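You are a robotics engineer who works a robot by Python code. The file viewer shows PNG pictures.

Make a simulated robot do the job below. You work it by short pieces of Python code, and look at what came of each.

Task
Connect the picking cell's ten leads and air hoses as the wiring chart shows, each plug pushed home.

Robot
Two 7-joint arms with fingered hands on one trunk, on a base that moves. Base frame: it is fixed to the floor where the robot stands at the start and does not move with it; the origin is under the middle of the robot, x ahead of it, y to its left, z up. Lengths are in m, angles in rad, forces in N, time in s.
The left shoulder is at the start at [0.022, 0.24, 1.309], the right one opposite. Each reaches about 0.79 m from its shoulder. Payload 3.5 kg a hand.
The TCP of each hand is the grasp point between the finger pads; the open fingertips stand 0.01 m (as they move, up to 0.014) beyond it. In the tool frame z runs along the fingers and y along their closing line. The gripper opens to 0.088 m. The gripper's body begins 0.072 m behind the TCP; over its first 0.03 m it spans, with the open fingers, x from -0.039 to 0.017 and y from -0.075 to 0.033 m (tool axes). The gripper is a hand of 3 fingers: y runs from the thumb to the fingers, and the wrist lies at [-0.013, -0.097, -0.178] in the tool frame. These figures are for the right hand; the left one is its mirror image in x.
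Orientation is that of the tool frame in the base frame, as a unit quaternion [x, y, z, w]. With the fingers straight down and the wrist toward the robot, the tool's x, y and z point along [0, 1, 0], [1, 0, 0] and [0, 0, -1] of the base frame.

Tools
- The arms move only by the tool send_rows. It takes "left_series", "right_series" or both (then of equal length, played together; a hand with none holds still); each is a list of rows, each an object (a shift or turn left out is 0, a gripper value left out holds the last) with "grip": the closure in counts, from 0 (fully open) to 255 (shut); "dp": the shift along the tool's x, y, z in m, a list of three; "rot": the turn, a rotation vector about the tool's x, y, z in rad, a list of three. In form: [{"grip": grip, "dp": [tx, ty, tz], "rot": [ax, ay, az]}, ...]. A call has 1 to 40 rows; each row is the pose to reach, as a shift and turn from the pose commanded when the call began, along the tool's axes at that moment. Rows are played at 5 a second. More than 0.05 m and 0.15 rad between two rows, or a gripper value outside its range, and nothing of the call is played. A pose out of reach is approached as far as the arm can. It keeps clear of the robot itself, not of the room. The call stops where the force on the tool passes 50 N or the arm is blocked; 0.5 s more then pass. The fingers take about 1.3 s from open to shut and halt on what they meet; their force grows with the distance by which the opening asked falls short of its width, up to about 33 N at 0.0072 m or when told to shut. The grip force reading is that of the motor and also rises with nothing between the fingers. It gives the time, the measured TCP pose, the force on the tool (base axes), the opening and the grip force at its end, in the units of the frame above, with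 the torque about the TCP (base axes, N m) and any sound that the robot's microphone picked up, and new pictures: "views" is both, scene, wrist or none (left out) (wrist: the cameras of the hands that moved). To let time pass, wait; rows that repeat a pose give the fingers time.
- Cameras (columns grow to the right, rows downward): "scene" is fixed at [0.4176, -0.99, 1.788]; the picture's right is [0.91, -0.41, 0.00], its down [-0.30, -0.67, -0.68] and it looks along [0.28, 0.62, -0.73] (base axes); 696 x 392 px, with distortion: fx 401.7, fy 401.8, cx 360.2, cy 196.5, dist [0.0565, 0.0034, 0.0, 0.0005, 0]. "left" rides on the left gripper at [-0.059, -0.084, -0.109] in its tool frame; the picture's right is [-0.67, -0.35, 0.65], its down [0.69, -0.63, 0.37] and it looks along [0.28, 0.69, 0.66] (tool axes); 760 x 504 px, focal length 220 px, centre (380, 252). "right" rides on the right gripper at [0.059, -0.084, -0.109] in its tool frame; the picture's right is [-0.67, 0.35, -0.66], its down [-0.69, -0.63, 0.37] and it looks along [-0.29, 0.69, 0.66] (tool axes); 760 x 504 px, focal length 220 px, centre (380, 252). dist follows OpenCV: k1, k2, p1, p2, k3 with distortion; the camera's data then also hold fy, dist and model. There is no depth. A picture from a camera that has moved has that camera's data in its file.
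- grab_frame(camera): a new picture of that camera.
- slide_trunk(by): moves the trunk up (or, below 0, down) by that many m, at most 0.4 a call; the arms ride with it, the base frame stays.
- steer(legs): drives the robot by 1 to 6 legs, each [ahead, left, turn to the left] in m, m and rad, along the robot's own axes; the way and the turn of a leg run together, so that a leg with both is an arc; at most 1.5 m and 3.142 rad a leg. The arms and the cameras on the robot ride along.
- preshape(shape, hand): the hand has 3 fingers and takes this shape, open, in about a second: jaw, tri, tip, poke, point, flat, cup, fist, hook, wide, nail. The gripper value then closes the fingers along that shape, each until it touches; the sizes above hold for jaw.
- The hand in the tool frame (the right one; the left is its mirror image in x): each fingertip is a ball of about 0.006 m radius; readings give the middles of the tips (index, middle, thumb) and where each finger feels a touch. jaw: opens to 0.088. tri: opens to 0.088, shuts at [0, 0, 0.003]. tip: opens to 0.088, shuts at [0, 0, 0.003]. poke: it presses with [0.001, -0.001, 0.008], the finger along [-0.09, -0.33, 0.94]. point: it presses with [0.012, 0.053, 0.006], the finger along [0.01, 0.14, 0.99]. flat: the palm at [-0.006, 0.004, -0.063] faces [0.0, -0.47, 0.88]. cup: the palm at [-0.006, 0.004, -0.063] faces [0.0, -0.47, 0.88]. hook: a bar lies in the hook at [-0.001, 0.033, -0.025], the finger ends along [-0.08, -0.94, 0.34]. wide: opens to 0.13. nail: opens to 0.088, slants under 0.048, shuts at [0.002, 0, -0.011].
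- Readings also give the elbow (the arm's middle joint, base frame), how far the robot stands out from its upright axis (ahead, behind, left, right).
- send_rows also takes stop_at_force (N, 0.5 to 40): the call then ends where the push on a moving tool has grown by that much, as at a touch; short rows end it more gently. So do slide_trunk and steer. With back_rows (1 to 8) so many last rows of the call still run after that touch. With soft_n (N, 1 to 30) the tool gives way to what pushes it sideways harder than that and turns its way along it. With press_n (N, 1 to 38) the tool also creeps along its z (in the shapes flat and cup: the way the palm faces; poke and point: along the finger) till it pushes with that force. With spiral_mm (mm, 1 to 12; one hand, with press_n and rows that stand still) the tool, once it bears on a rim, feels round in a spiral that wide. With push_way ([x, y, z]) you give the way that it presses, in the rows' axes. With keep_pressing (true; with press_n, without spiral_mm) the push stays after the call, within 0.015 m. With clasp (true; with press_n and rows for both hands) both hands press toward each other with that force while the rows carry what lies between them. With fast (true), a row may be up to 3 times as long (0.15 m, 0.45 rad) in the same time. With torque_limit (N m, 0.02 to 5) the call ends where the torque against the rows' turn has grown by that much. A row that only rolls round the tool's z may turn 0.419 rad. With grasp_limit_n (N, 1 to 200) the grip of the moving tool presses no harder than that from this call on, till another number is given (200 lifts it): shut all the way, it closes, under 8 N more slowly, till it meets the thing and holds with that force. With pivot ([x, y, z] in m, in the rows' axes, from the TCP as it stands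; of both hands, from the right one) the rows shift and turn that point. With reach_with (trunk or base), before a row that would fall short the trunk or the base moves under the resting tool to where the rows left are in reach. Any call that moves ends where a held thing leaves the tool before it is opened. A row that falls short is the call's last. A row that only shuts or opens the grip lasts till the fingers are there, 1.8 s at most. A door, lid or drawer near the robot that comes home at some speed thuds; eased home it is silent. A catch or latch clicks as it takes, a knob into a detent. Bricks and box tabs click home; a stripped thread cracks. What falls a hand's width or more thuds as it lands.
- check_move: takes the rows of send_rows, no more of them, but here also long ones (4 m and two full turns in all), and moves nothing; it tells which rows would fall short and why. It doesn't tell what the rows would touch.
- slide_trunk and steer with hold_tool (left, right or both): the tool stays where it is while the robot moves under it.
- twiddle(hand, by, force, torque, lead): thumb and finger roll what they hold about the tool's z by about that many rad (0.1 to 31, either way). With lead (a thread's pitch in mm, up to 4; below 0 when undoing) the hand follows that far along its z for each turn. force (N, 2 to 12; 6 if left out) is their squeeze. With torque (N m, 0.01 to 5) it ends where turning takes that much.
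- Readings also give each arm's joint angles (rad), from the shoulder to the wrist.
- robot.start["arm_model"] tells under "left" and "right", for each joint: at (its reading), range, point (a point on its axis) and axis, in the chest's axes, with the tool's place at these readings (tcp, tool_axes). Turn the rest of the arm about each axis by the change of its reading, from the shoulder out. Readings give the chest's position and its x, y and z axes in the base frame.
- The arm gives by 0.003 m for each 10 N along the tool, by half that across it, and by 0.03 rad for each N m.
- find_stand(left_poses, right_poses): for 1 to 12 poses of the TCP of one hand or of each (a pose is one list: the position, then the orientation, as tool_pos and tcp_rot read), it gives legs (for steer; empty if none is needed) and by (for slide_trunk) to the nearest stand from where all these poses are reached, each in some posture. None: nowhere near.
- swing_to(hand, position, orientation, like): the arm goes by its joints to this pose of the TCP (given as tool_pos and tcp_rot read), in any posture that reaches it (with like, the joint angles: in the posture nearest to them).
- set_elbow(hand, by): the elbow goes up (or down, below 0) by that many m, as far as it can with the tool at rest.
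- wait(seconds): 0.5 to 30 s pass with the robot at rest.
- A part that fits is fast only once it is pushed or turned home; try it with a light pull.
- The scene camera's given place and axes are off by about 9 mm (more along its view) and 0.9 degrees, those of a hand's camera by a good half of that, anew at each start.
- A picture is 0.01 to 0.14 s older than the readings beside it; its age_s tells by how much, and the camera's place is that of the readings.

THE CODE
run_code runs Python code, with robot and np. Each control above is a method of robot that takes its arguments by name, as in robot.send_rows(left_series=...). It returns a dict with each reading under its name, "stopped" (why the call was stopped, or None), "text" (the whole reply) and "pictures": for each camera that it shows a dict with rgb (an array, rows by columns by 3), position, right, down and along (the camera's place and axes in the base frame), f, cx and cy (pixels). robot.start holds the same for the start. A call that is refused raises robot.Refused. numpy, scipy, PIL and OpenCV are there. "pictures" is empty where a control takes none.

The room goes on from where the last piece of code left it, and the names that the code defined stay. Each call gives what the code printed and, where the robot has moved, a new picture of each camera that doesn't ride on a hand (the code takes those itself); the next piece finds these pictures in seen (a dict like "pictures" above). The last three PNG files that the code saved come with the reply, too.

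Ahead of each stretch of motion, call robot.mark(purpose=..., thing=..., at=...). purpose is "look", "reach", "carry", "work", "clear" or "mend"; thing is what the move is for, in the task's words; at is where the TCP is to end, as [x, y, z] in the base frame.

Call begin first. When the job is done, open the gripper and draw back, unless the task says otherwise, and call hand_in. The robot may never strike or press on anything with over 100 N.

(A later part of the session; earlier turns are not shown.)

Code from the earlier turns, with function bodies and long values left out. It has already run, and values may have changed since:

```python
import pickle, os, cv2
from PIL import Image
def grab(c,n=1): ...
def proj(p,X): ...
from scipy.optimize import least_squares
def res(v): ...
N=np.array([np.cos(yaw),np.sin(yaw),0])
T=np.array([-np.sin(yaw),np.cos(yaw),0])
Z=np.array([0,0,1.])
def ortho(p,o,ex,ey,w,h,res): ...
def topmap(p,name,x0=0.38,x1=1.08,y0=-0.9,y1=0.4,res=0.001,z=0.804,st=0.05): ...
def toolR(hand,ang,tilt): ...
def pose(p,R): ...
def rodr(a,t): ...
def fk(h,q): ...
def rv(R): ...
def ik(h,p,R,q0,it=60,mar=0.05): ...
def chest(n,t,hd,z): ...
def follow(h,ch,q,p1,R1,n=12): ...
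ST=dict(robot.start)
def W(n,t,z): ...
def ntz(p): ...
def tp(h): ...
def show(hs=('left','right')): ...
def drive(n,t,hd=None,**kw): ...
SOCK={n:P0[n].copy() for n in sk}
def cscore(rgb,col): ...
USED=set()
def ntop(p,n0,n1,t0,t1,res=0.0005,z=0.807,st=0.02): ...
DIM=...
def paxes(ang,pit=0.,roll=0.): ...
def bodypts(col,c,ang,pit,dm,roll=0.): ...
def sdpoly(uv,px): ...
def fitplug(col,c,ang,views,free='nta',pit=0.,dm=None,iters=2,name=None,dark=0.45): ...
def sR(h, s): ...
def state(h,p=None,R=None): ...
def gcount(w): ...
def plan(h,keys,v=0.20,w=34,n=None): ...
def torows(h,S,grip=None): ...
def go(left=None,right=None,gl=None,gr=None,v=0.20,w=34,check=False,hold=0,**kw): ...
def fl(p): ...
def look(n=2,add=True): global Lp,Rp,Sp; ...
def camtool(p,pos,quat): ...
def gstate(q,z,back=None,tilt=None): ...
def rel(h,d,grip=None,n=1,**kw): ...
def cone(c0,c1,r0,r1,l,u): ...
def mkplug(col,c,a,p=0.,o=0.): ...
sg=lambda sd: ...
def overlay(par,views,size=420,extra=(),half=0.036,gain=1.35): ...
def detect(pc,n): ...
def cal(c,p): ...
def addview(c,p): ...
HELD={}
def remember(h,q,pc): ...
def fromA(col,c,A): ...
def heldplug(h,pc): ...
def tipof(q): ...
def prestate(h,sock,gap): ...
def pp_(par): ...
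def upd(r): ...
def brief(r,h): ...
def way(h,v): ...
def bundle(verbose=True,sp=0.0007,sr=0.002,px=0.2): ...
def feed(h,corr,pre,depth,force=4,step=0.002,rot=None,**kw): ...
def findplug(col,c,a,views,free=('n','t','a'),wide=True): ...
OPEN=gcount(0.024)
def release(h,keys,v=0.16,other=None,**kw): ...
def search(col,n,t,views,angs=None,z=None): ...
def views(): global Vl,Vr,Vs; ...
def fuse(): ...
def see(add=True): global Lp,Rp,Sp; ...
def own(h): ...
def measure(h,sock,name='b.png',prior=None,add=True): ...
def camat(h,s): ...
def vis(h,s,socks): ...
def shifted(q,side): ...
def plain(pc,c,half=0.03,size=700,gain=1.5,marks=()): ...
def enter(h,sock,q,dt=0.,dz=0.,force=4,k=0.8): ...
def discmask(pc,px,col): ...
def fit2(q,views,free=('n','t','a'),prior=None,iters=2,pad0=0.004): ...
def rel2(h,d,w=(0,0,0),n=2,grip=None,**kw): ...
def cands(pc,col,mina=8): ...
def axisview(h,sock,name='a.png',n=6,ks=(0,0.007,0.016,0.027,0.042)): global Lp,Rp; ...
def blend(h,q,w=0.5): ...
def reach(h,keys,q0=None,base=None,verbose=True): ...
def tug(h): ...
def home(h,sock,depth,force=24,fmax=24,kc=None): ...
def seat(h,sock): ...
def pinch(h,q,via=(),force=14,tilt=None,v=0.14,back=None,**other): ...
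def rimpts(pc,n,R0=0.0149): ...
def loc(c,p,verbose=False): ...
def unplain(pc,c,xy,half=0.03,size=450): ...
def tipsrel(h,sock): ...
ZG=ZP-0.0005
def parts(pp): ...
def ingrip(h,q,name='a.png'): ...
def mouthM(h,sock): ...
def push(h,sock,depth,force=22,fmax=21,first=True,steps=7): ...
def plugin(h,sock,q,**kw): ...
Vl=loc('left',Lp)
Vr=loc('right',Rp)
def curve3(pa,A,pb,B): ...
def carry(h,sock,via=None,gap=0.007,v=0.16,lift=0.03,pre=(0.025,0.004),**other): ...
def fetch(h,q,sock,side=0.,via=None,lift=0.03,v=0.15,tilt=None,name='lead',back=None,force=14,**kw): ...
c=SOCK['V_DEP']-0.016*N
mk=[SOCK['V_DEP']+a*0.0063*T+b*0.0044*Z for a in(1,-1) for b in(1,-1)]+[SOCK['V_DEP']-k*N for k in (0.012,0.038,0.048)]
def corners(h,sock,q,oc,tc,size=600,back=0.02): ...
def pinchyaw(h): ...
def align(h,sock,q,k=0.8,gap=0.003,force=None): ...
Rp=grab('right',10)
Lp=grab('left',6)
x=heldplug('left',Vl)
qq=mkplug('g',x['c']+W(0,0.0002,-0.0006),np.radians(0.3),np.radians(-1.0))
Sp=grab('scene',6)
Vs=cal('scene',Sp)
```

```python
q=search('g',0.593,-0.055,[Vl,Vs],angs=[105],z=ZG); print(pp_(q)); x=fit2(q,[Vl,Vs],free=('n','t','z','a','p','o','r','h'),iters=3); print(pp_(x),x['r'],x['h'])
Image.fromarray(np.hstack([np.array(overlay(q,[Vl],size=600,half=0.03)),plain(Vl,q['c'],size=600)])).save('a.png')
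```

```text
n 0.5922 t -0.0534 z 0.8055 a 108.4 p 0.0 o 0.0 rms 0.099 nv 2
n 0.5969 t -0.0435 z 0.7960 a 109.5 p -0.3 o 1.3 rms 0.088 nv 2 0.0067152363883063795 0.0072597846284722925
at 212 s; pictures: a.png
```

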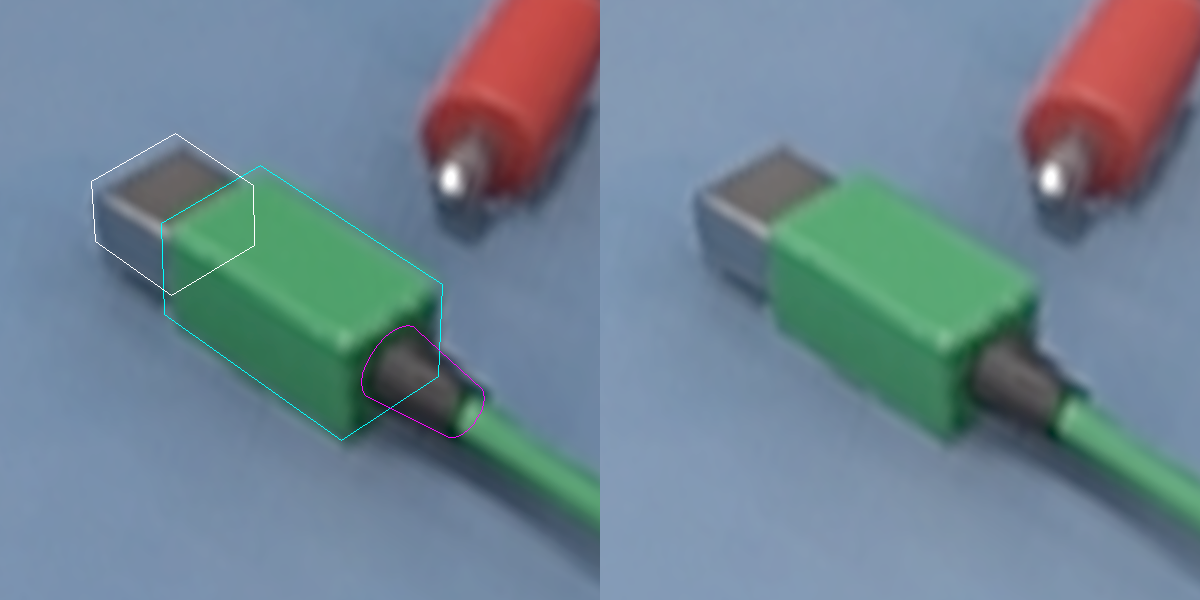

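```python
def ingrip(h,q,name=None):
    see(add=False); o,t=own(h); p,R=tp(h); ft=np.array(ST[h+'_fingertips']); mid=p+R@((ft[0]+ft[2])/2); l=paxes(q['a'])[1]
    q0=mkplug(q['col'],q['c']+l*((mid-q['c'])@l),np.radians(state(h)[3])); q1=fit2(q0,[o],prior=dict(n=.0015,t=.0015,a=.004)); remember(h,q1,o)
    print('in grip',pp_(q1),'tool',HELD[h]['ct'].round(4)); 
    if name: overlay(q1,[o],size=360).save(name)
    return q1
def measure(h,sock,name='b.png',prior=None,add=True):
    see(add); o,t=own(h)
    q0=heldplug(h,o); print('pred',pp_(q0),'tip',(1000*ntz(tipof(q0)-SOCK[sock])).round(1),'ns',o['ns'],t['ns'],'pinch yaw',round(np.degrees(pinchyaw(h)),1))
    q=fit2(q0,[o,t],free=('n','t','z','a','p'),prior=prior or dict(n=.002,t=.002,z=.002,a=.012,p=.10),iters=3); print('fit ',pp_(q),'tip',(1000*ntz(tipof(q)-SOCK[sock])).round(1))
    overlay(q,[o,t],size=520,extra=[SOCK[sock]],half=0.036).save(name); return q
robot.mark(purpose='reach',thing='green lead plug',at=fl(q['c']))
r=go(left=[gstate(q,0.85,back=0.014,tilt=30)],gl=gcount(0.0215),hold=1); see(); q=findplug('g',q['c'],q['a'],[Vl]); print(pp_(q))
qh=fetch('left',q,'C_DEP',tilt=30,name='green lead',via=[[0.60,-0.17,0.90,72,0,30],[0.64,-0.36,0.945,25,0,30],[0.71,-0.49,0.957,2,0,30]],v=0.17)
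axisview('left','C_DEP',ks=(0,0.007,0.019,0.045),n=6)
```

```text
n 0.5916 t -0.0528 z 0.8055 a 108.8 p 0.0 o 0.0 rms 0.090 nv 1
down [  0.5928  -0.0604   0.8103 108.5792  -0.1984  30.3222] [ 0.2 -0.4  0.2] None
pressed 0.8099 [0.1 0.7 1.1] [[-0.0015, 0.0177, 0.0103], None, None]
shut 14.1 [[-0.0002, 0.0092, 0.0024], [-0.0006, -0.0122, 0.0021]] [[-0.0005, 0.007, 0.0054], None, [-0.0004, -0.0082, 0.0026]] None
in grip n 0.5905 t -0.0546 z 0.8055 a 107.2 p 0.0 o 0.0 rms 0.171 nv 1 tool [ 0.003  -0.0016  0.0067]
carried [ 0.7874 -0.5152  0.9408  1.5933 -0.4877 30.1965] [-1.1  0.3 -0.3] [[-0.0022, 0.0073, 0.0037], [0.0071, -0.0121, 0.0023]] 6.1 None None
pred n 0.7918 t -0.5140 z 0.9368 a 0.2 p -0.2 o -0.4 rms 0.000 nv  tip [-4.3  0.5  0.4] ns 11 14 pinch yaw -19.1
fit  n 0.7902 t -0.5167 z 0.9377 a 1.2 p 13.9 o -0.4 rms 0.225 nv 2 tip [-6.7 -1.8  7.5]
at 223 s; pictures: scene, b.png, a.png
```

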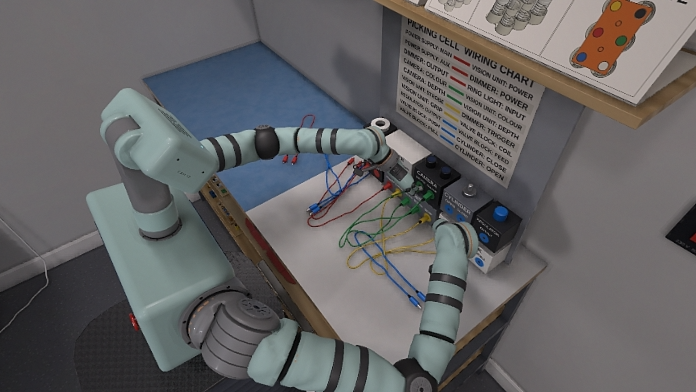

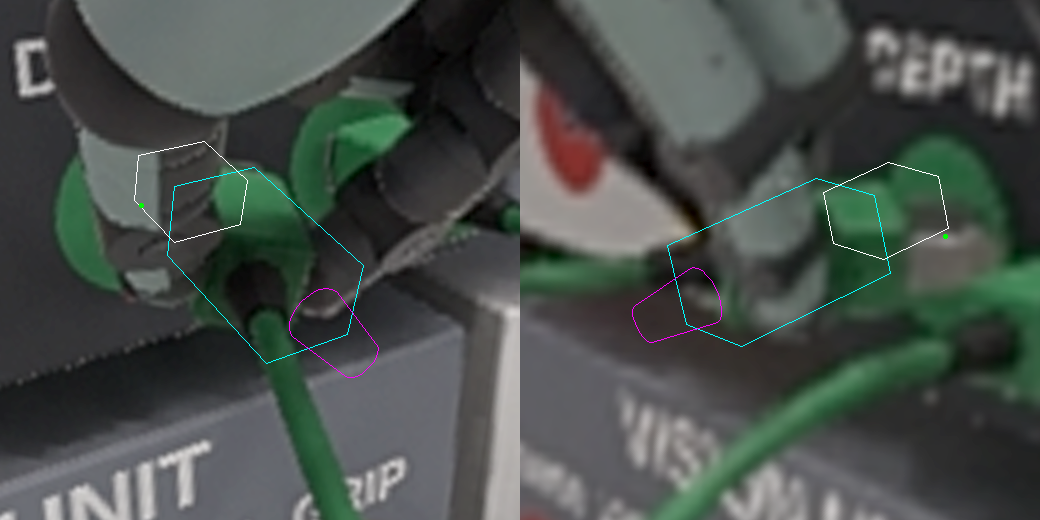

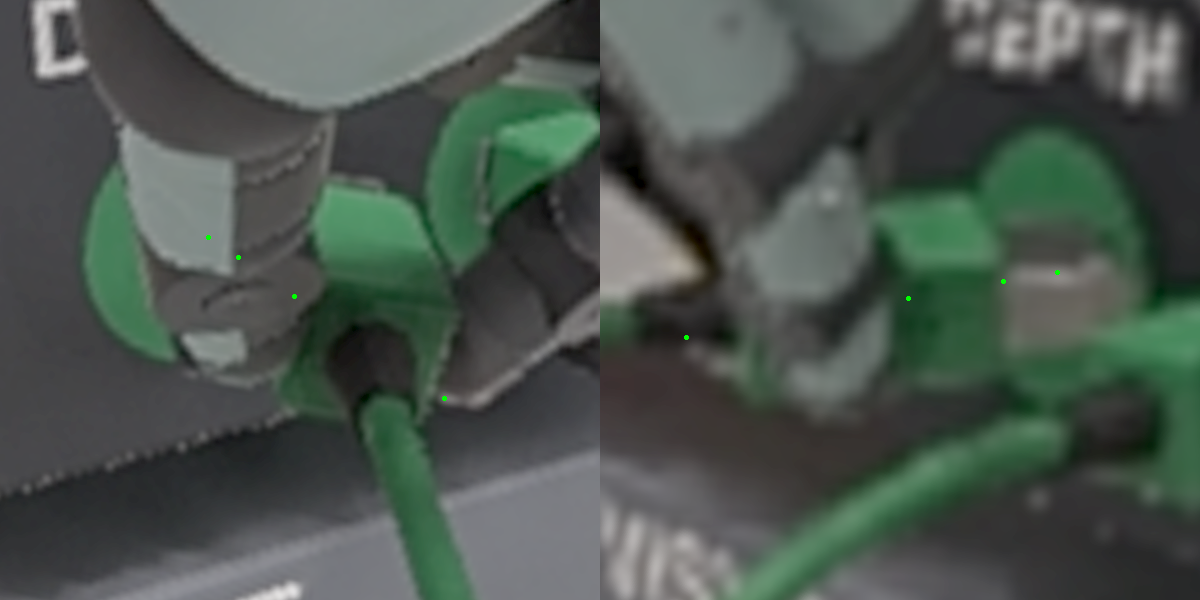

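```python
Image.fromarray(Rp['rgb']).save('c.png'); Image.fromarray(Lp['rgb']).save('b.png')
x0=mkplug('g',SOCK['C_DEP']+W(-0.03,-0.002,0),np.radians(-24),0.)
def corners(h,sock,q,oc,tc,size=600,back=0.02,pr=0.08):
    o,t=own(h); c=SOCK[sock]-back*N; ob=[(o,k,unplain(o,c,xy,size=size)) for k,xy in oc.items()]+[(t,k,unplain(t,c,(xy[0]-size,xy[1]),size=size)) for k,xy in tc.items()]
    def pt(cc,d,l,u,k): return cc+0.025*d+k[1]*0.0056*l+k[2]*0.0039*u if k[0]==2 else cc+k[0]*0.013*d+k[1]*0.0066*l+k[2]*0.0059*u
    def res(v):
        d,l,u=paxes(*v[3:]); cc=W(*v[:3]); return np.r_[np.concatenate([(proj(pc,pt(cc,d,l,u,k))[0]-uv)/0.4 for pc,k,uv in ob]),(v[3:]-[q['a'],q['p'],q['o']])/pr]
    s=least_squares(res,[q['n'],q['t'],q['z'],q['a'],q['p'],q['o']],x_scale=[.001]*3+[.03]*3); x=mkplug('g',W(*s.x[:3]),*s.x[3:]); print(pp_(x),(1000*ntz(tipof(x)-SOCK[sock])).round(1),s.fun.round(1)); return x
x=corners('left','C_DEP',x0,{(-1,-1,1):(455,305),(-1,-1,-1):(425,425),(-1,1,-1):(277,402),(1,1,1):(325,185),(1,-1,1):(415,200)},{(1,1,1):(970,195),(1,-1,1):(1000,268),(1,-1,-1):(1000,380),(2,-1,1):(1115,270),(2,-1,-1):(1115,345)},pr=0.4)
overlay(x,[Vl,Vr],size=600,half=0.032,gain=1.7,extra=[SOCK['C_DEP']]).save('a.png'); print(ST.get('left_touch'))
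```

```text
n 0.7939 t -0.5170 z 0.9388 a -30.3 p 0.3 o 11.4 rms 0.000 nv  [ -5.7 -15.3   2.7] [ 1.3 -0.1  0.1  0.4 -1.3 -1.4 -0.5  7.2  1.  -6.5 -1.7  2.3  1.2 -0.7
  1.5 -1.3 -0.4  0.7  0.1  0.  -0.3  0.   0.5]
[[-0.0001, 0.0052, 0.003], None, [0.0046, -0.008, 0.0025]]
at 223 s; pictures: c.png, b.png, a.png
```

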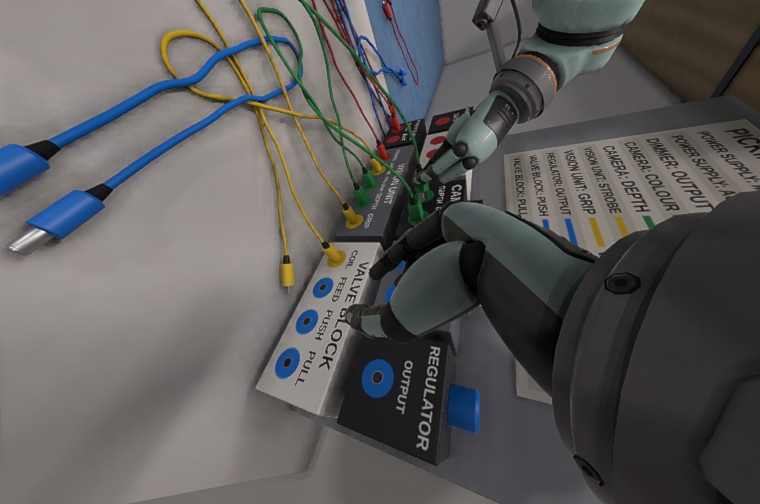

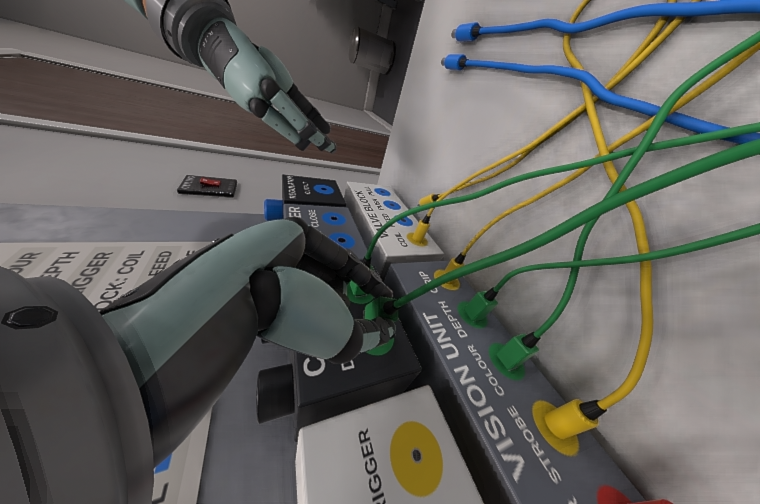

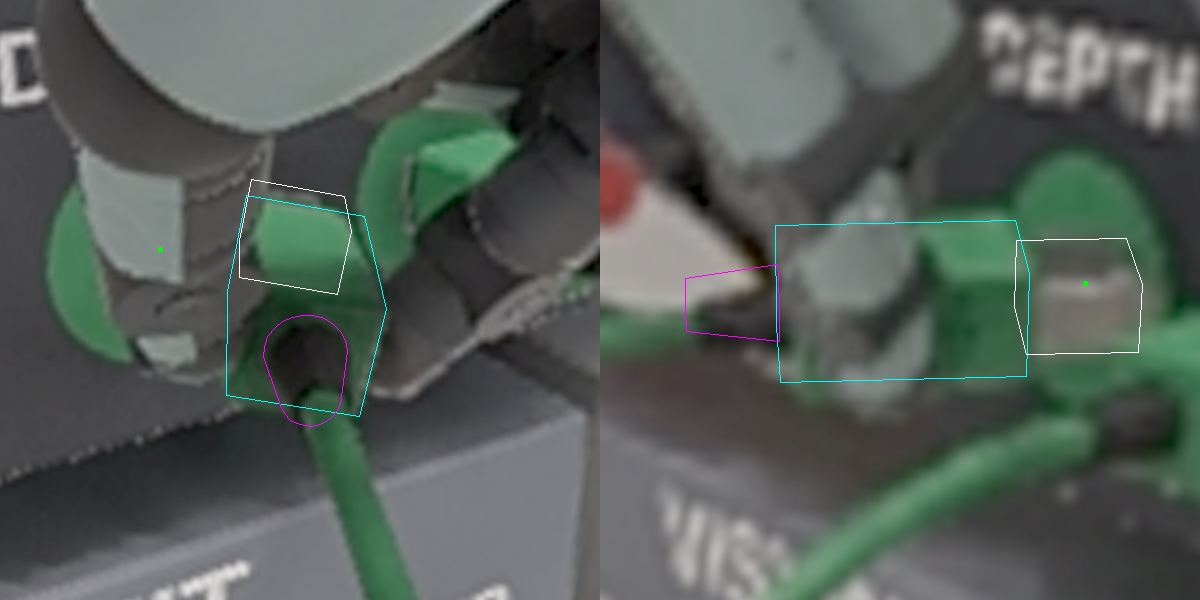

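```python
robot.mark(purpose='mend',thing='green lead plug at CAMERA: DEPTH',at=fl(SOCK['C_DEP']-0.038*N))
remember('left',x,Vl); s1=prestate('left','C_DEP',0.008); s0=state('left'); print(s0.round(4),s1.round(4))
k1=(s0+s1)/2; k1[0]=s1[0]-0.002
reach('left',[k1,s1,s1+[0.02,0,0,0,0,0]])
r=go(left=[k1,s1],v=0.03,w=20,hold=1); print(ntz(ST['left_ft_force']),ST['left_fingertips'][::2],r['stopped'])
qh=measure('left','C_DEP'); axisview('left','C_DEP',ks=(0,0.008,0.02,0.046),n=6)
```

```text
[ 0.7867 -0.5153  0.9406  1.621  -0.4983 30.1126] [  0.7811  -0.5161   0.9384  32.5203 -10.0374  23.7482]
[ 0.779 -0.516  0.94  17.071 -5.268 26.93 ] err 0.3 q [ 1.35  0.45 -0.95  1.25  1.26 -1.01 -0.1 ] elbow [ 0.5  -0.21  1.07]
[  0.781  -0.516   0.938  32.52  -10.037  23.748] err 0.2 q [ 1.31  0.42 -0.94  1.31  1.   -1.07  0.33] elbow [ 0.5  -0.21  1.05]
[  0.801  -0.516   0.938  32.52  -10.037  23.748] err 0.1 q [ 1.35  0.39 -0.93  1.19  1.03 -1.01  0.25] elbow [ 0.5  -0.22  1.06]
[-0.41217271 -0.01066105 -1.3       ] [[-0.0022, 0.0073, 0.0037], [0.0071, -0.0121, 0.0023]] None
pred n 0.7874 t -0.5146 z 0.9367 a -0.1 p 0.1 o -0.0 rms 0.000 nv  tip [-8.7 -0.3  0.5] ns 14 12 pinch yaw 10.7
fit  n 0.7883 t -0.5153 z 0.9361 a -0.6 p 3.3 o -0.0 rms 0.197 nv 2 tip [-7.9 -1.2  1.3]
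at 226 s; pictures: scene, b.png, a.png
```

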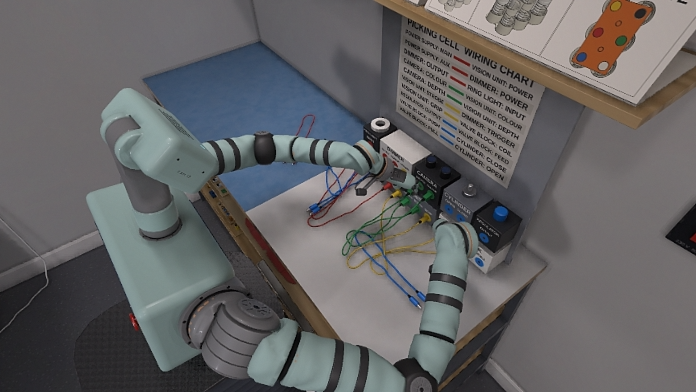

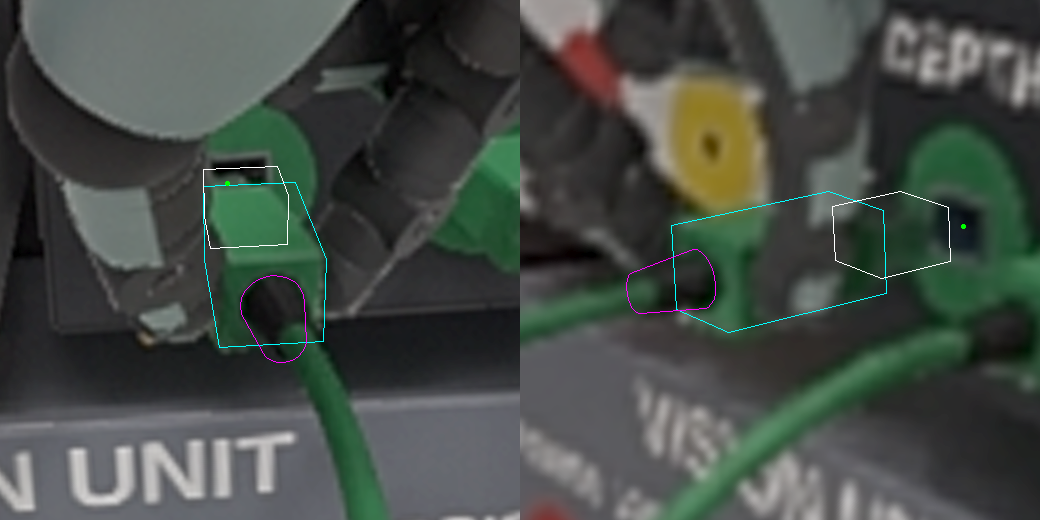

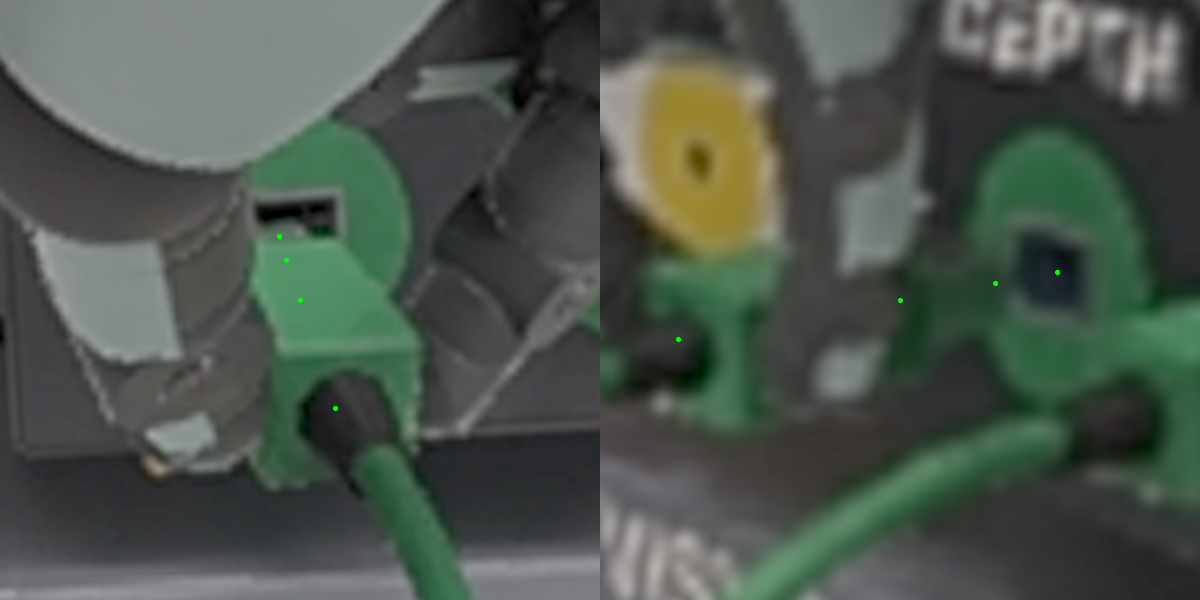

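```python
x=corners('left','C_DEP',heldplug('left',Vl),{(-1,1,1):(276,352),(-1,-1,1):(420,347),(-1,1,-1):(272,490),(1,-1,1):(342,238)},{(-1,-1,1):(750,290),(-1,-1,-1):(745,432),(-1,1,1):(655,265),(1,-1,-1):(920,372)})
overlay(x,[Vl,Vr],size=600,half=0.032,gain=1.7,extra=[SOCK['C_DEP']]).save('a.png')
e=ntz(tipof(x)-SOCK['C_DEP'])
if np.hypot(e[1],e[2])<0.003 and abs(x['a'])<0.08 and abs(x['p'])<0.08: q2,dep=enter('left','C_DEP',x); print(ST['left_fingertips'],mouthM('left','C_DEP'))
```

```text
n 0.7890 t -0.5137 z 0.9355 a 8.3 p 1.2 o 1.4 rms 0.000 nv  [-7.4  4.3 -0.1] [ 1.3  0.5 -1.  -1.4 -3.2 -0.1  1.6  1.1 -2.9 -1.9  1.3 -1.1 -2.3 -1.
  1.   3.   1.8  0.2  0.3]
at 226 s; pictures: a.png
```

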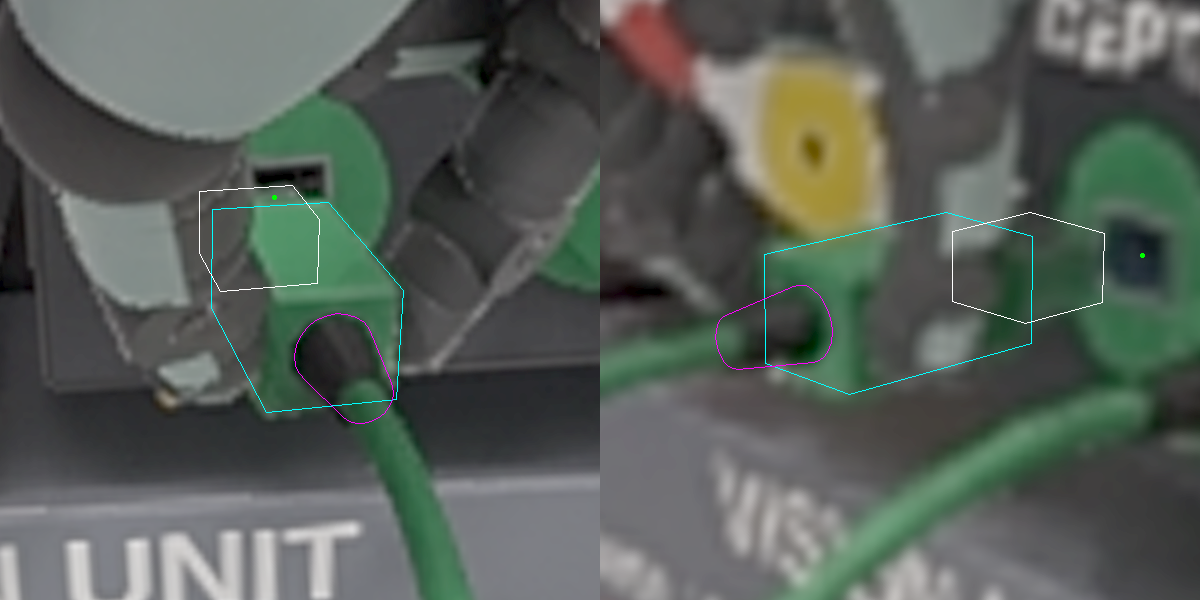

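```python
r=align('left','C_DEP',x,k=0.9,gap=0.004); see(add=False); x=heldplug('left',Vl); print(pp_(x),(1000*ntz(tipof(x)-SOCK['C_DEP'])).round(1),np.degrees(pinchyaw('left')))
axisview('left','C_DEP',ks=(0,0.004,0.016,0.042),n=6); overlay(x,[Vl,Vr],size=600,half=0.032,gain=1.7,extra=[SOCK['C_DEP']]).save('b.png')
```

```text
F [-0.4  0.7  0. ] M [-0.02 -0.03  0.02] gf 6.3 [[-0.0022, 0.0073, 0.0037], [0.0071, -0.0121, 0.0023]]  HEARD None
n 0.7924 t -0.5137 z 0.9357 a 0.9 p 0.1 o 0.5 rms 0.000 nv  [-3.8  1.1 -0.5] 3.258558372360751
at 227 s; pictures: scene, a.png, b.png
```

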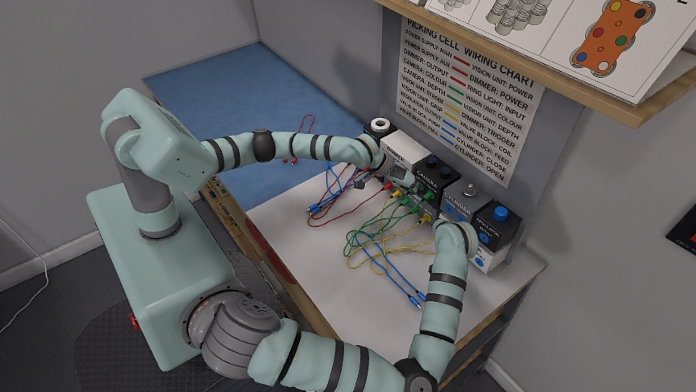

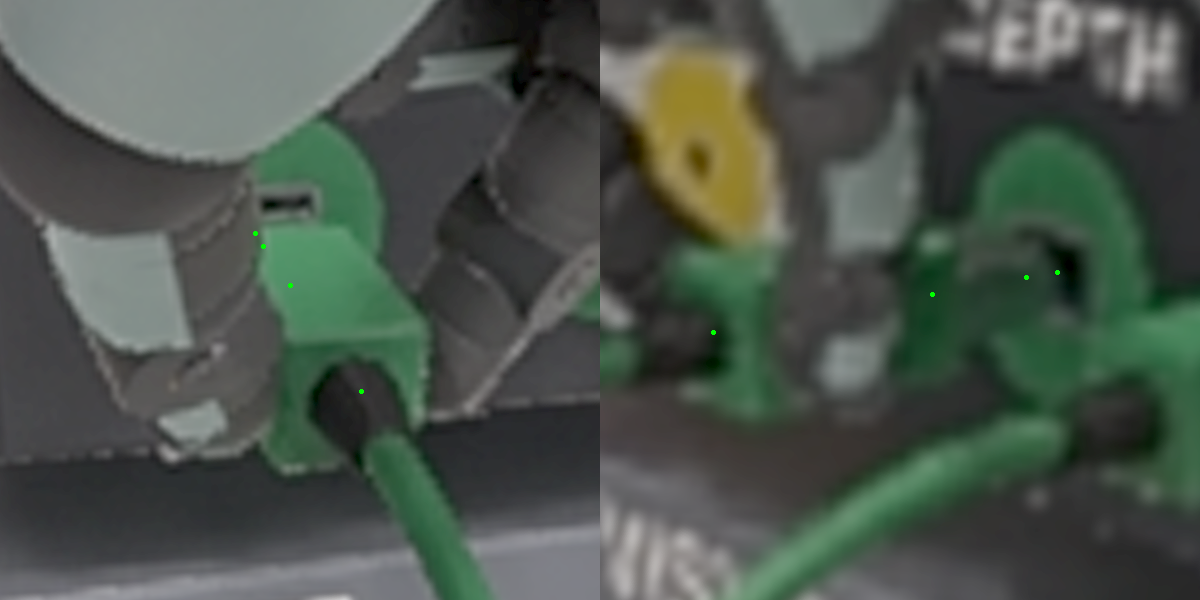

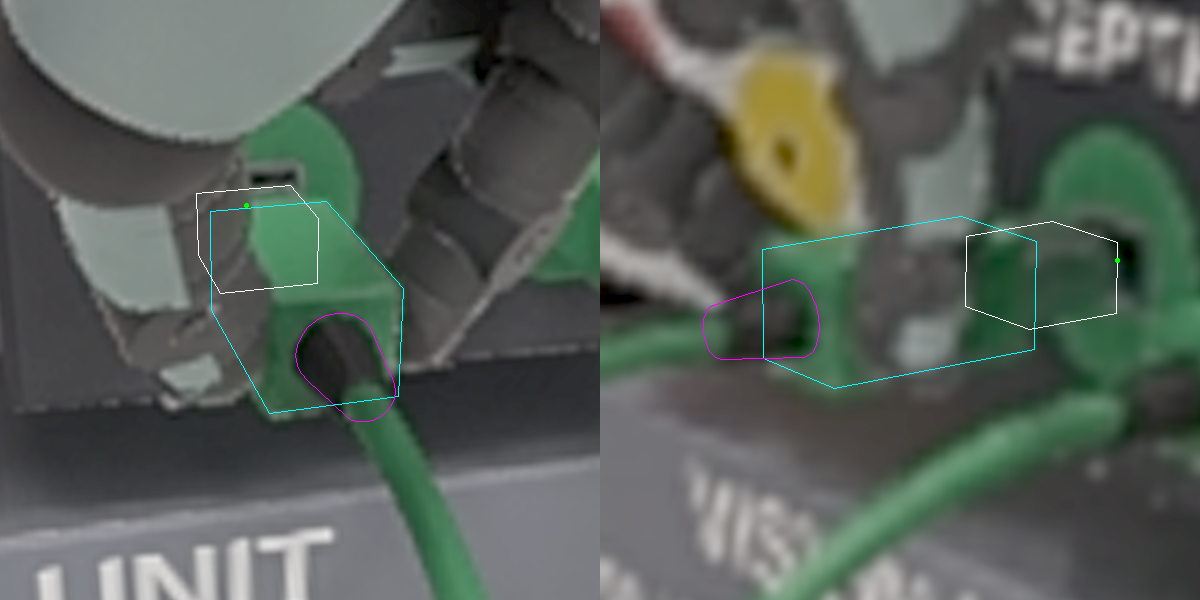

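```python
qq=mkplug('g',x['c']+W(0,-0.0004,-0.0004),x['a'],x['p'],0.)
q2,dep=enter('left','C_DEP',qq); print(ST['left_fingertips'],mouthM('left','C_DEP'),state('left').round(4)); axisview('left','C_DEP',ks=(0,0.034),n=4)
```

```text
fed [ 0.3 -0.5 -2. ] stopped in row 9 (le None
pred n 0.8009 t -0.5151 z 0.9362 a 0.5 p -0.1 o -0.1 rms 0.000 nv  tip [ 4.8 -0.5 -0.1] ns 11 14 pinch yaw 1.7
fit  n 0.8007 t -0.5140 z 0.9373 a -3.6 p 0.3 o -0.1 rms 0.152 nv 2 tip [ 4.5 -1.2  1.2]
[[-0.0007, 0.0074, 0.003], [0.0068, -0.001, -0.0487], [0.0094, -0.0116, 0.0006]] (array([-0.00179436, -0.04447599,  0.03453633]), array([ 0.4, -0.4, -2. ])) [  0.792   -0.5164   0.94    24.8391 -10.4164  22.2131]
at 229 s; pictures: scene, b.png, a.png
```

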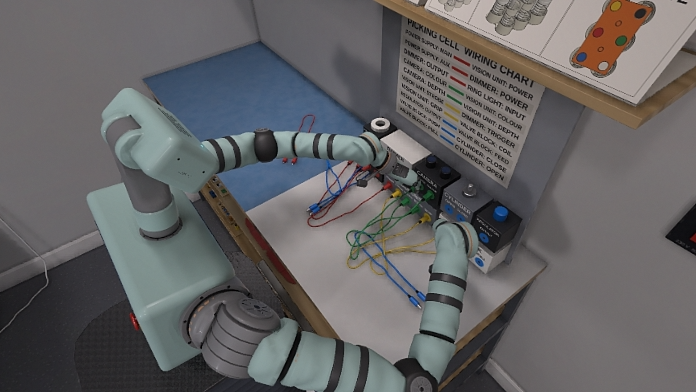

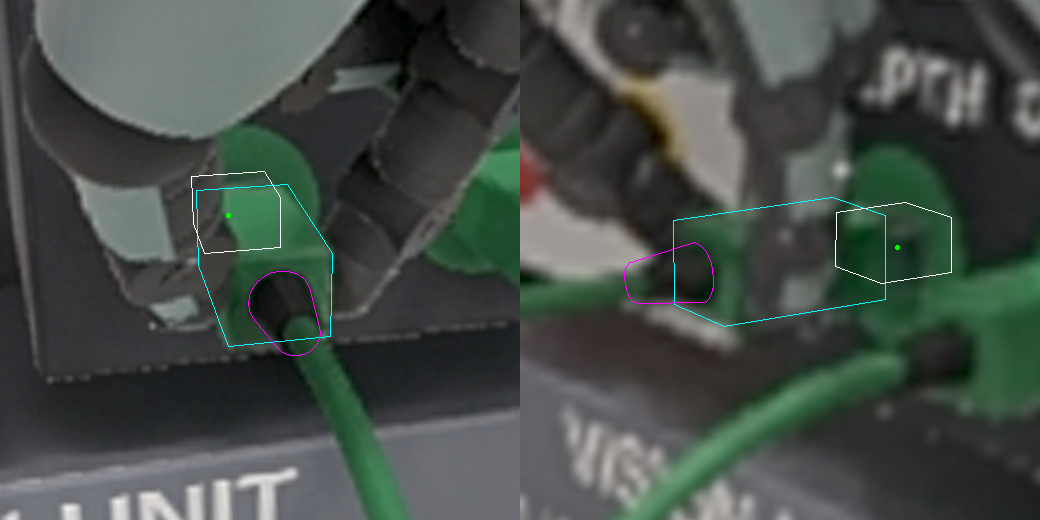

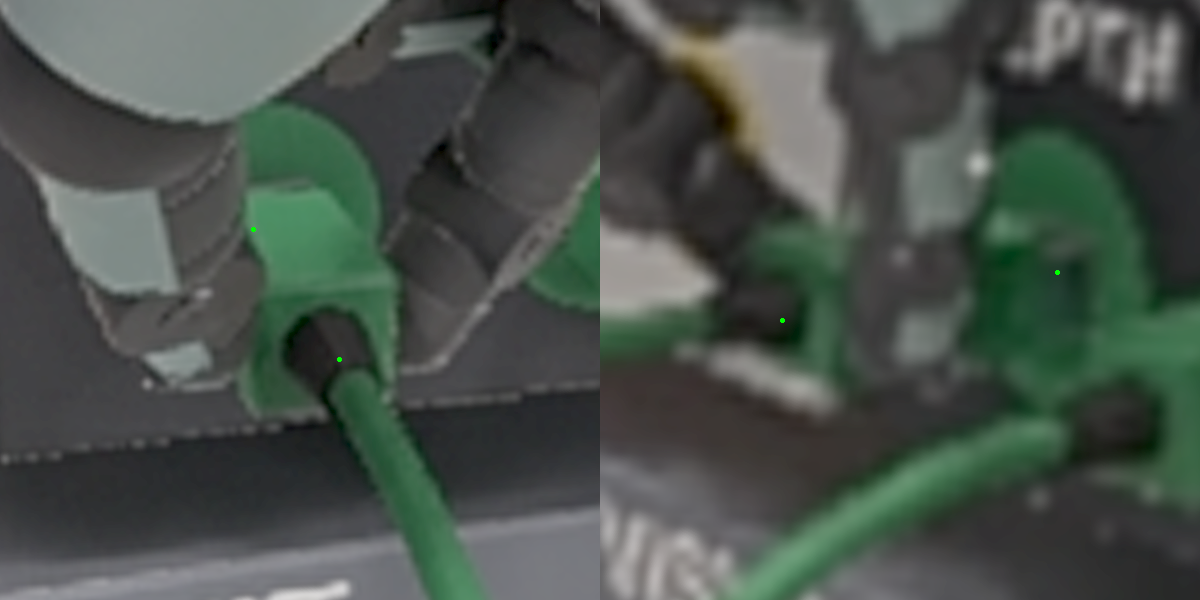

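```python
q3,hd=push('left','C_DEP',dep,force=17,fmax=17,first=False,steps=5)
```

```text
step 0 F [-5.5  0.9  0.3] M [0.03 0.01 0.02] gf 15.4 tips [-0.0028, 0.0057, 0.0032] [0.0076, -0.0132, 0.0021] gap 26.7 None None
 step 1 F [-10.5   0.9  -0.3] M [-0.05 -0.05  0.05] gf 17.7 tips [-0.0019, 0.0038, 0.0018] [0.0102, -0.0128, 0.002] gap 24.0 None None
 step 2 F [-15.3  -0.5  -1.7] M [-0.09 -0.03  0.14] gf 17.1 tips [-0.0023, 0.0018, 0.0009] [0.0121, -0.0127, 0.0001] gap 22.2 None None
 step 3 F [-12.    0.7  -0.5] M [-0.08 -0.03  0.13] gf 16.7 tips [-0.005, 0.0001, -0.0001] [0.0131, -0.0124, 0.0013] gap 18.8 None None
 step 4 F [-14.8   1.8  -3.5] M [-0.06 -0.15  0.01] gf 16.9 tips [-0.0027, 0.0011, 0.0009] [0.0149, -0.0111, 0.0008] gap 14.8 None None
seat [-17.9   2.8   1.7] 0.167
at 233 s; pictures: scene, c.png
```

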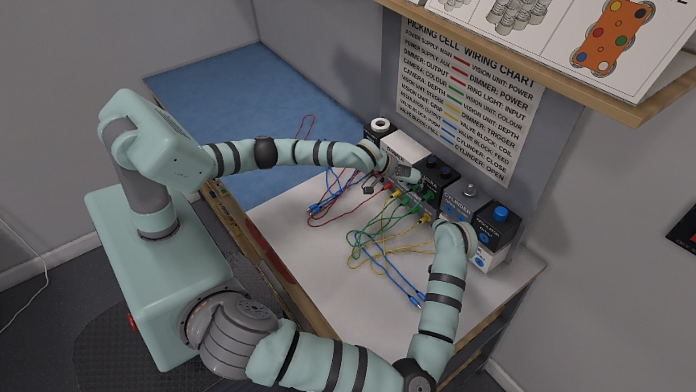

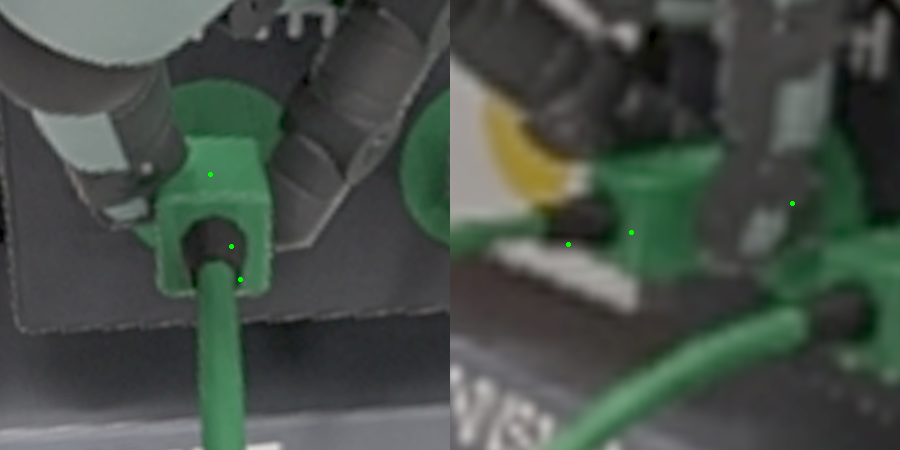

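```python
show()
```

```text
left ntz [ 0.8056 -0.52    0.9404] F [-14.8   1.8  -3.5] w 0.0053 gf 16.9 elb [ 0.49 -0.22  1.05] q [ 1.29  0.38 -0.88  1.21  0.93 -0.93  0.31]
right ntz [ 0.7374 -0.7115  0.9504] F [ 0.1 -0.2  1.6] w 0.0271 gf 0.1 elb [ 0.4  -0.92  1.04] q [ 0.9   0.96 -0.48  1.63  1.65 -1.26 -0.57]
base [ 0.135 -0.48 ] 12.4 chest z 1.1449 t 233.3 stopped None
at 233 s; pictures: none, as the robot has not moved
```

```python
print(DIM, HELD.keys(), OPEN)
axisview('left','C_DEP')
print(state('left'), tipsrel('left','C_DEP'))
```

```text
{'r': {'L': 0.026, 'r': 0.0066, 'pin': 0.009, 'pr': 0.0026, 'bl': 0.0098, 'b0': 0.0041, 'b1': 0.0028}, 'y': {'L': 0.026, 'r': 0.0066, 'pin': 0.012, 'pr': 0.0017, 'bl': 0.0098, 'b0': 0.0041, 'b1': 0.0028}, 'b': {'L': 0.026, 'r': 0.0066, 'pin': 0.015, 'pr': 0.0035, 'bl': 0.0098, 'b0': 0.0041, 'b1': 0.0028}, 'g': {'L': 0.026, 'r': 0.0068, 'h': 0.006, 'pin': 0.012, 'pr': 0.006, 'bl': 0.0098, 'b0': 0.0041, 'b1': 0.0028}} dict_keys(['right', 'left']) 185
[  0.80564531  -0.52000267   0.94042007  35.91747745 -16.73326671
  20.96263878] [[-16.3  -8.2   2.8]
 [-11.   12.4   5.4]]
at 233 s; pictures: a.png
```

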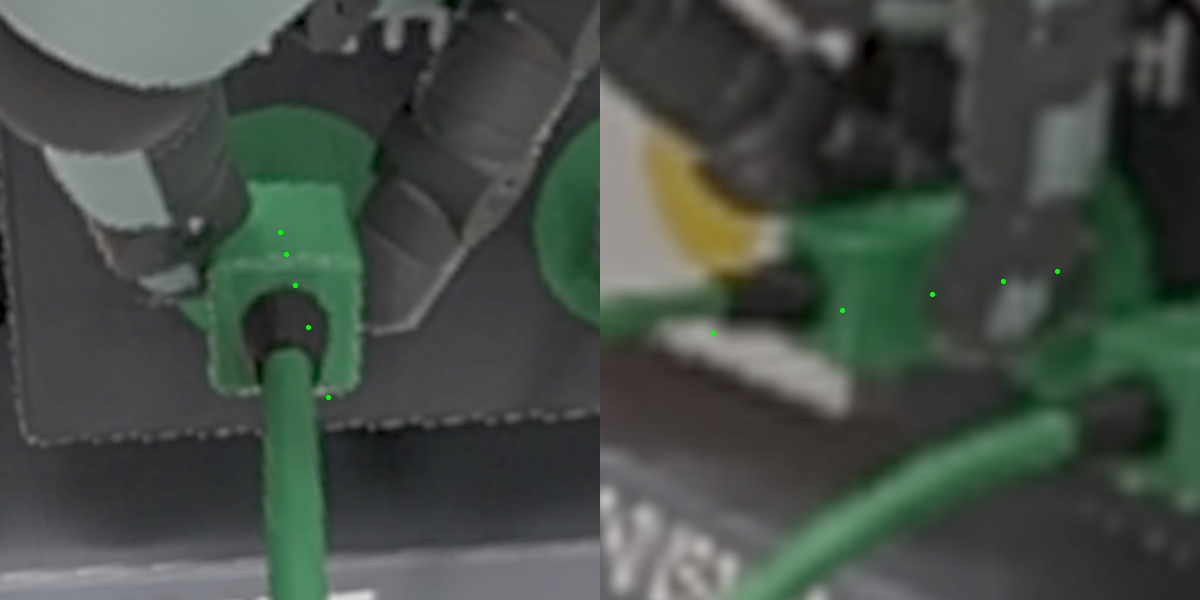

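```python
h='left'; S=SOCK['C_DEP']; s=ntz(S)
robot.mark(purpose='mend',thing='green plug in camera DEPTH socket: square the grip',at=fl(S-0.026*N))
r=rel(h,[-0.0068,0.0005,-0.0005],n=2); print(ntz(ST[h+'_ft_force']).round(1),ST[h+'_fingertips'])
r=rel(h,[0,0,0],grip=gcount(0.036)); print(ntz(ST[h+'_ft_force']).round(1),ST[h+'_fingertips'],r.get('heard'))
see(add=False); print(state(h),tipsrel(h,'C_DEP')); axisview(h,'C_DEP')
```

```text
[-2.4  0.1 -1.4] [[-0.0017, 0.003, 0.0026], [0.0068, -0.001, -0.0487], [0.0147, -0.0089, -0.0009]]
[-5.2  1.4 -0.5] [[-0.0012, 0.0222, 0.0031], [0.0086, -0.0023, -0.0397], [0.0001, -0.0247, 0.002]] None
[  0.80146645  -0.51833164   0.93928446  35.57662191 -16.64500648
  21.27763249] [[ -6.7 -22.    6.2]
 [-32.4  15.3  -5.8]]
at 236 s; pictures: scene, a.png
```

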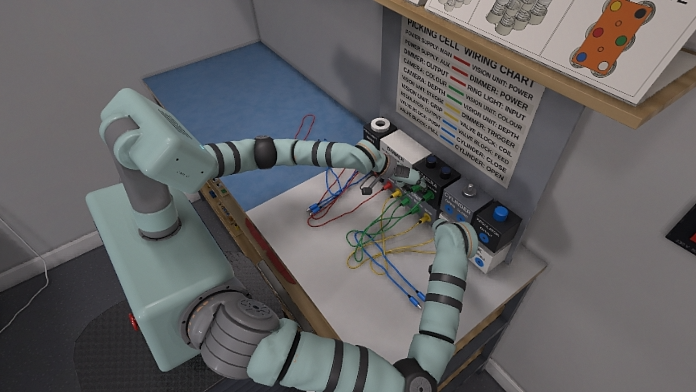

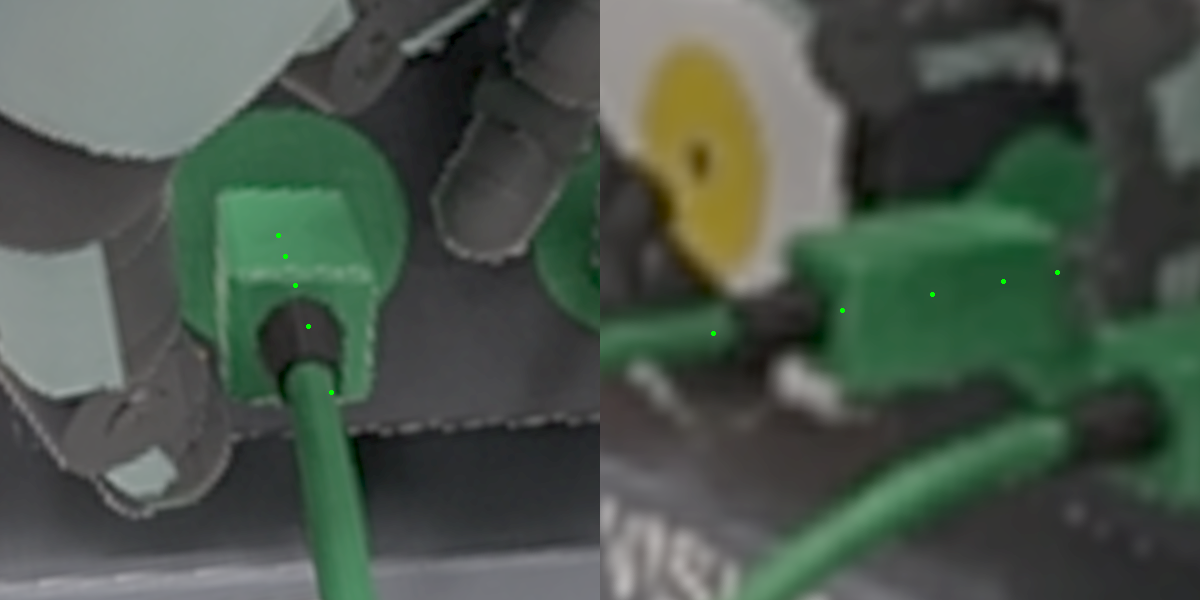

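```python
s0=state(h); k1=[s[0]-0.024,s[1]-0.001,s[2]+0.006,20,-9,25]; k2=[s[0]-0.029,s[1],s[2]+0.006,-2,0,30]
r=go(left=[k1,k2],v=0.08,hold=1); print(r['stopped'],ntz(ST[h+'_ft_force']).round(1),r.get('heard'))
see(add=False); print(state(h)-np.r_[s,0,0,0],tipsrel(h,'C_DEP'))
o,t=own(h); q=fit2(mkplug('g',S-0.018*N,0.),[o,t],free=('n','t','z','a','p'),prior=dict(n=.006,t=.001,z=.001,a=.05,p=.05),iters=3); print(pp_(q),(1000*ntz(q['c']-S)).round(1))
axisview(h,'C_DEP')
```

```text
None [0.2 0.3 0.2] None
[-0.02698385 -0.00112129  0.00604858 -1.78722901 -0.14183341 30.01744229] [[-26.4 -25.2   3.3]
 [-25.1  23.5   4.3]]
n 0.8039 t -0.5142 z 0.9361 a -3.4 p -0.8 o 0.0 rms 0.121 nv 2 [-17.2   0.2  -0.1]
at 238 s; pictures: scene, a.png
```

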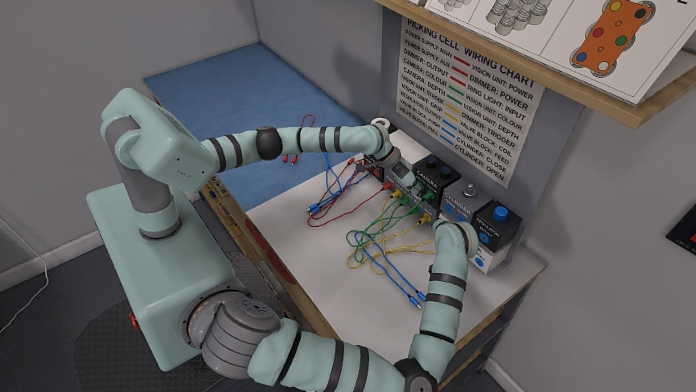

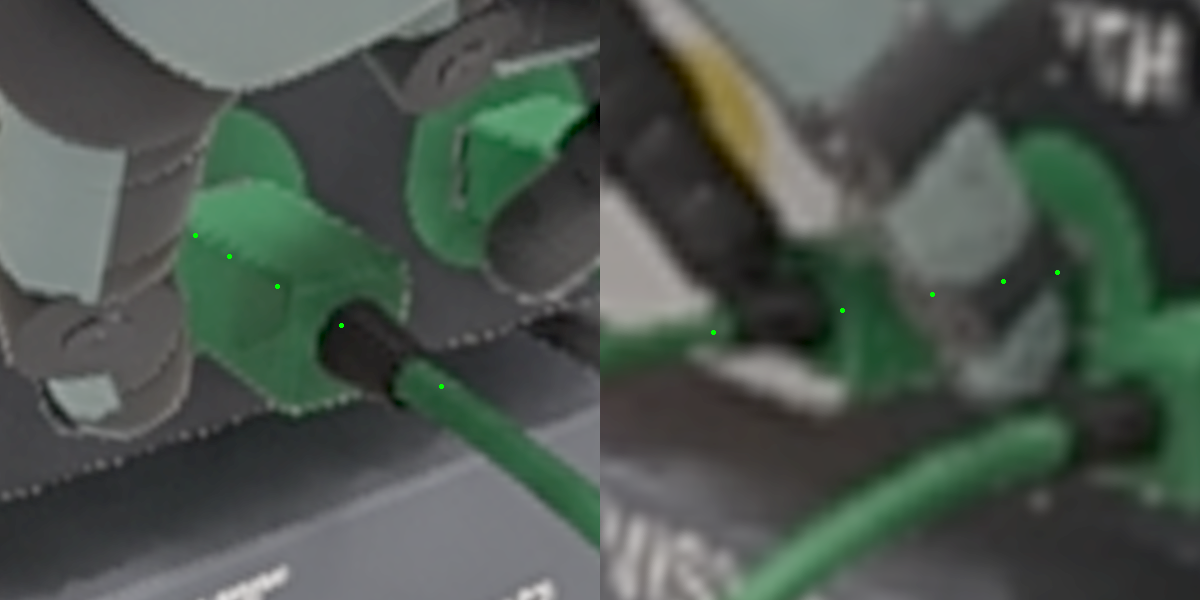

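```python
robot.mark(purpose='work',thing='push green plug home in camera DEPTH',at=fl(S-0.020*N))
r=rel(h,[0.0012,0.0013,-0.0036],n=2,grip=gcount(0.018))
see(add=False); print(tipsrel(h,'C_DEP'),ntz(ST[h+'_ft_force']).round(1))
r=upd(robot.send_rows(left_series=[{'grip':255}]*2,grasp_limit_n=14)); print(ST[h+'_gripper_force'],ST[h+'_fingertips'],ntz(ST[h+'_ft_force']).round(1),r.get('heard'))
see(add=False); print(tipsrel(h,'C_DEP')); axisview(h,'C_DEP')
```

```text
[[-25.  -15.5  -0.2]
 [-23.8  17.4   0.7]] [ 0.   0.2 -0.9]
13.7 [[-0.001, 0.0099, 0.0017], [0.007, -0.003, -0.0431], [0.0001, -0.0102, 0.0009]] [-0.1  1.4  1. ] None
[[-25.9  -9.9   0.2]
 [-24.8  10.1   1.4]]
at 240 s; pictures: scene, a.png
```

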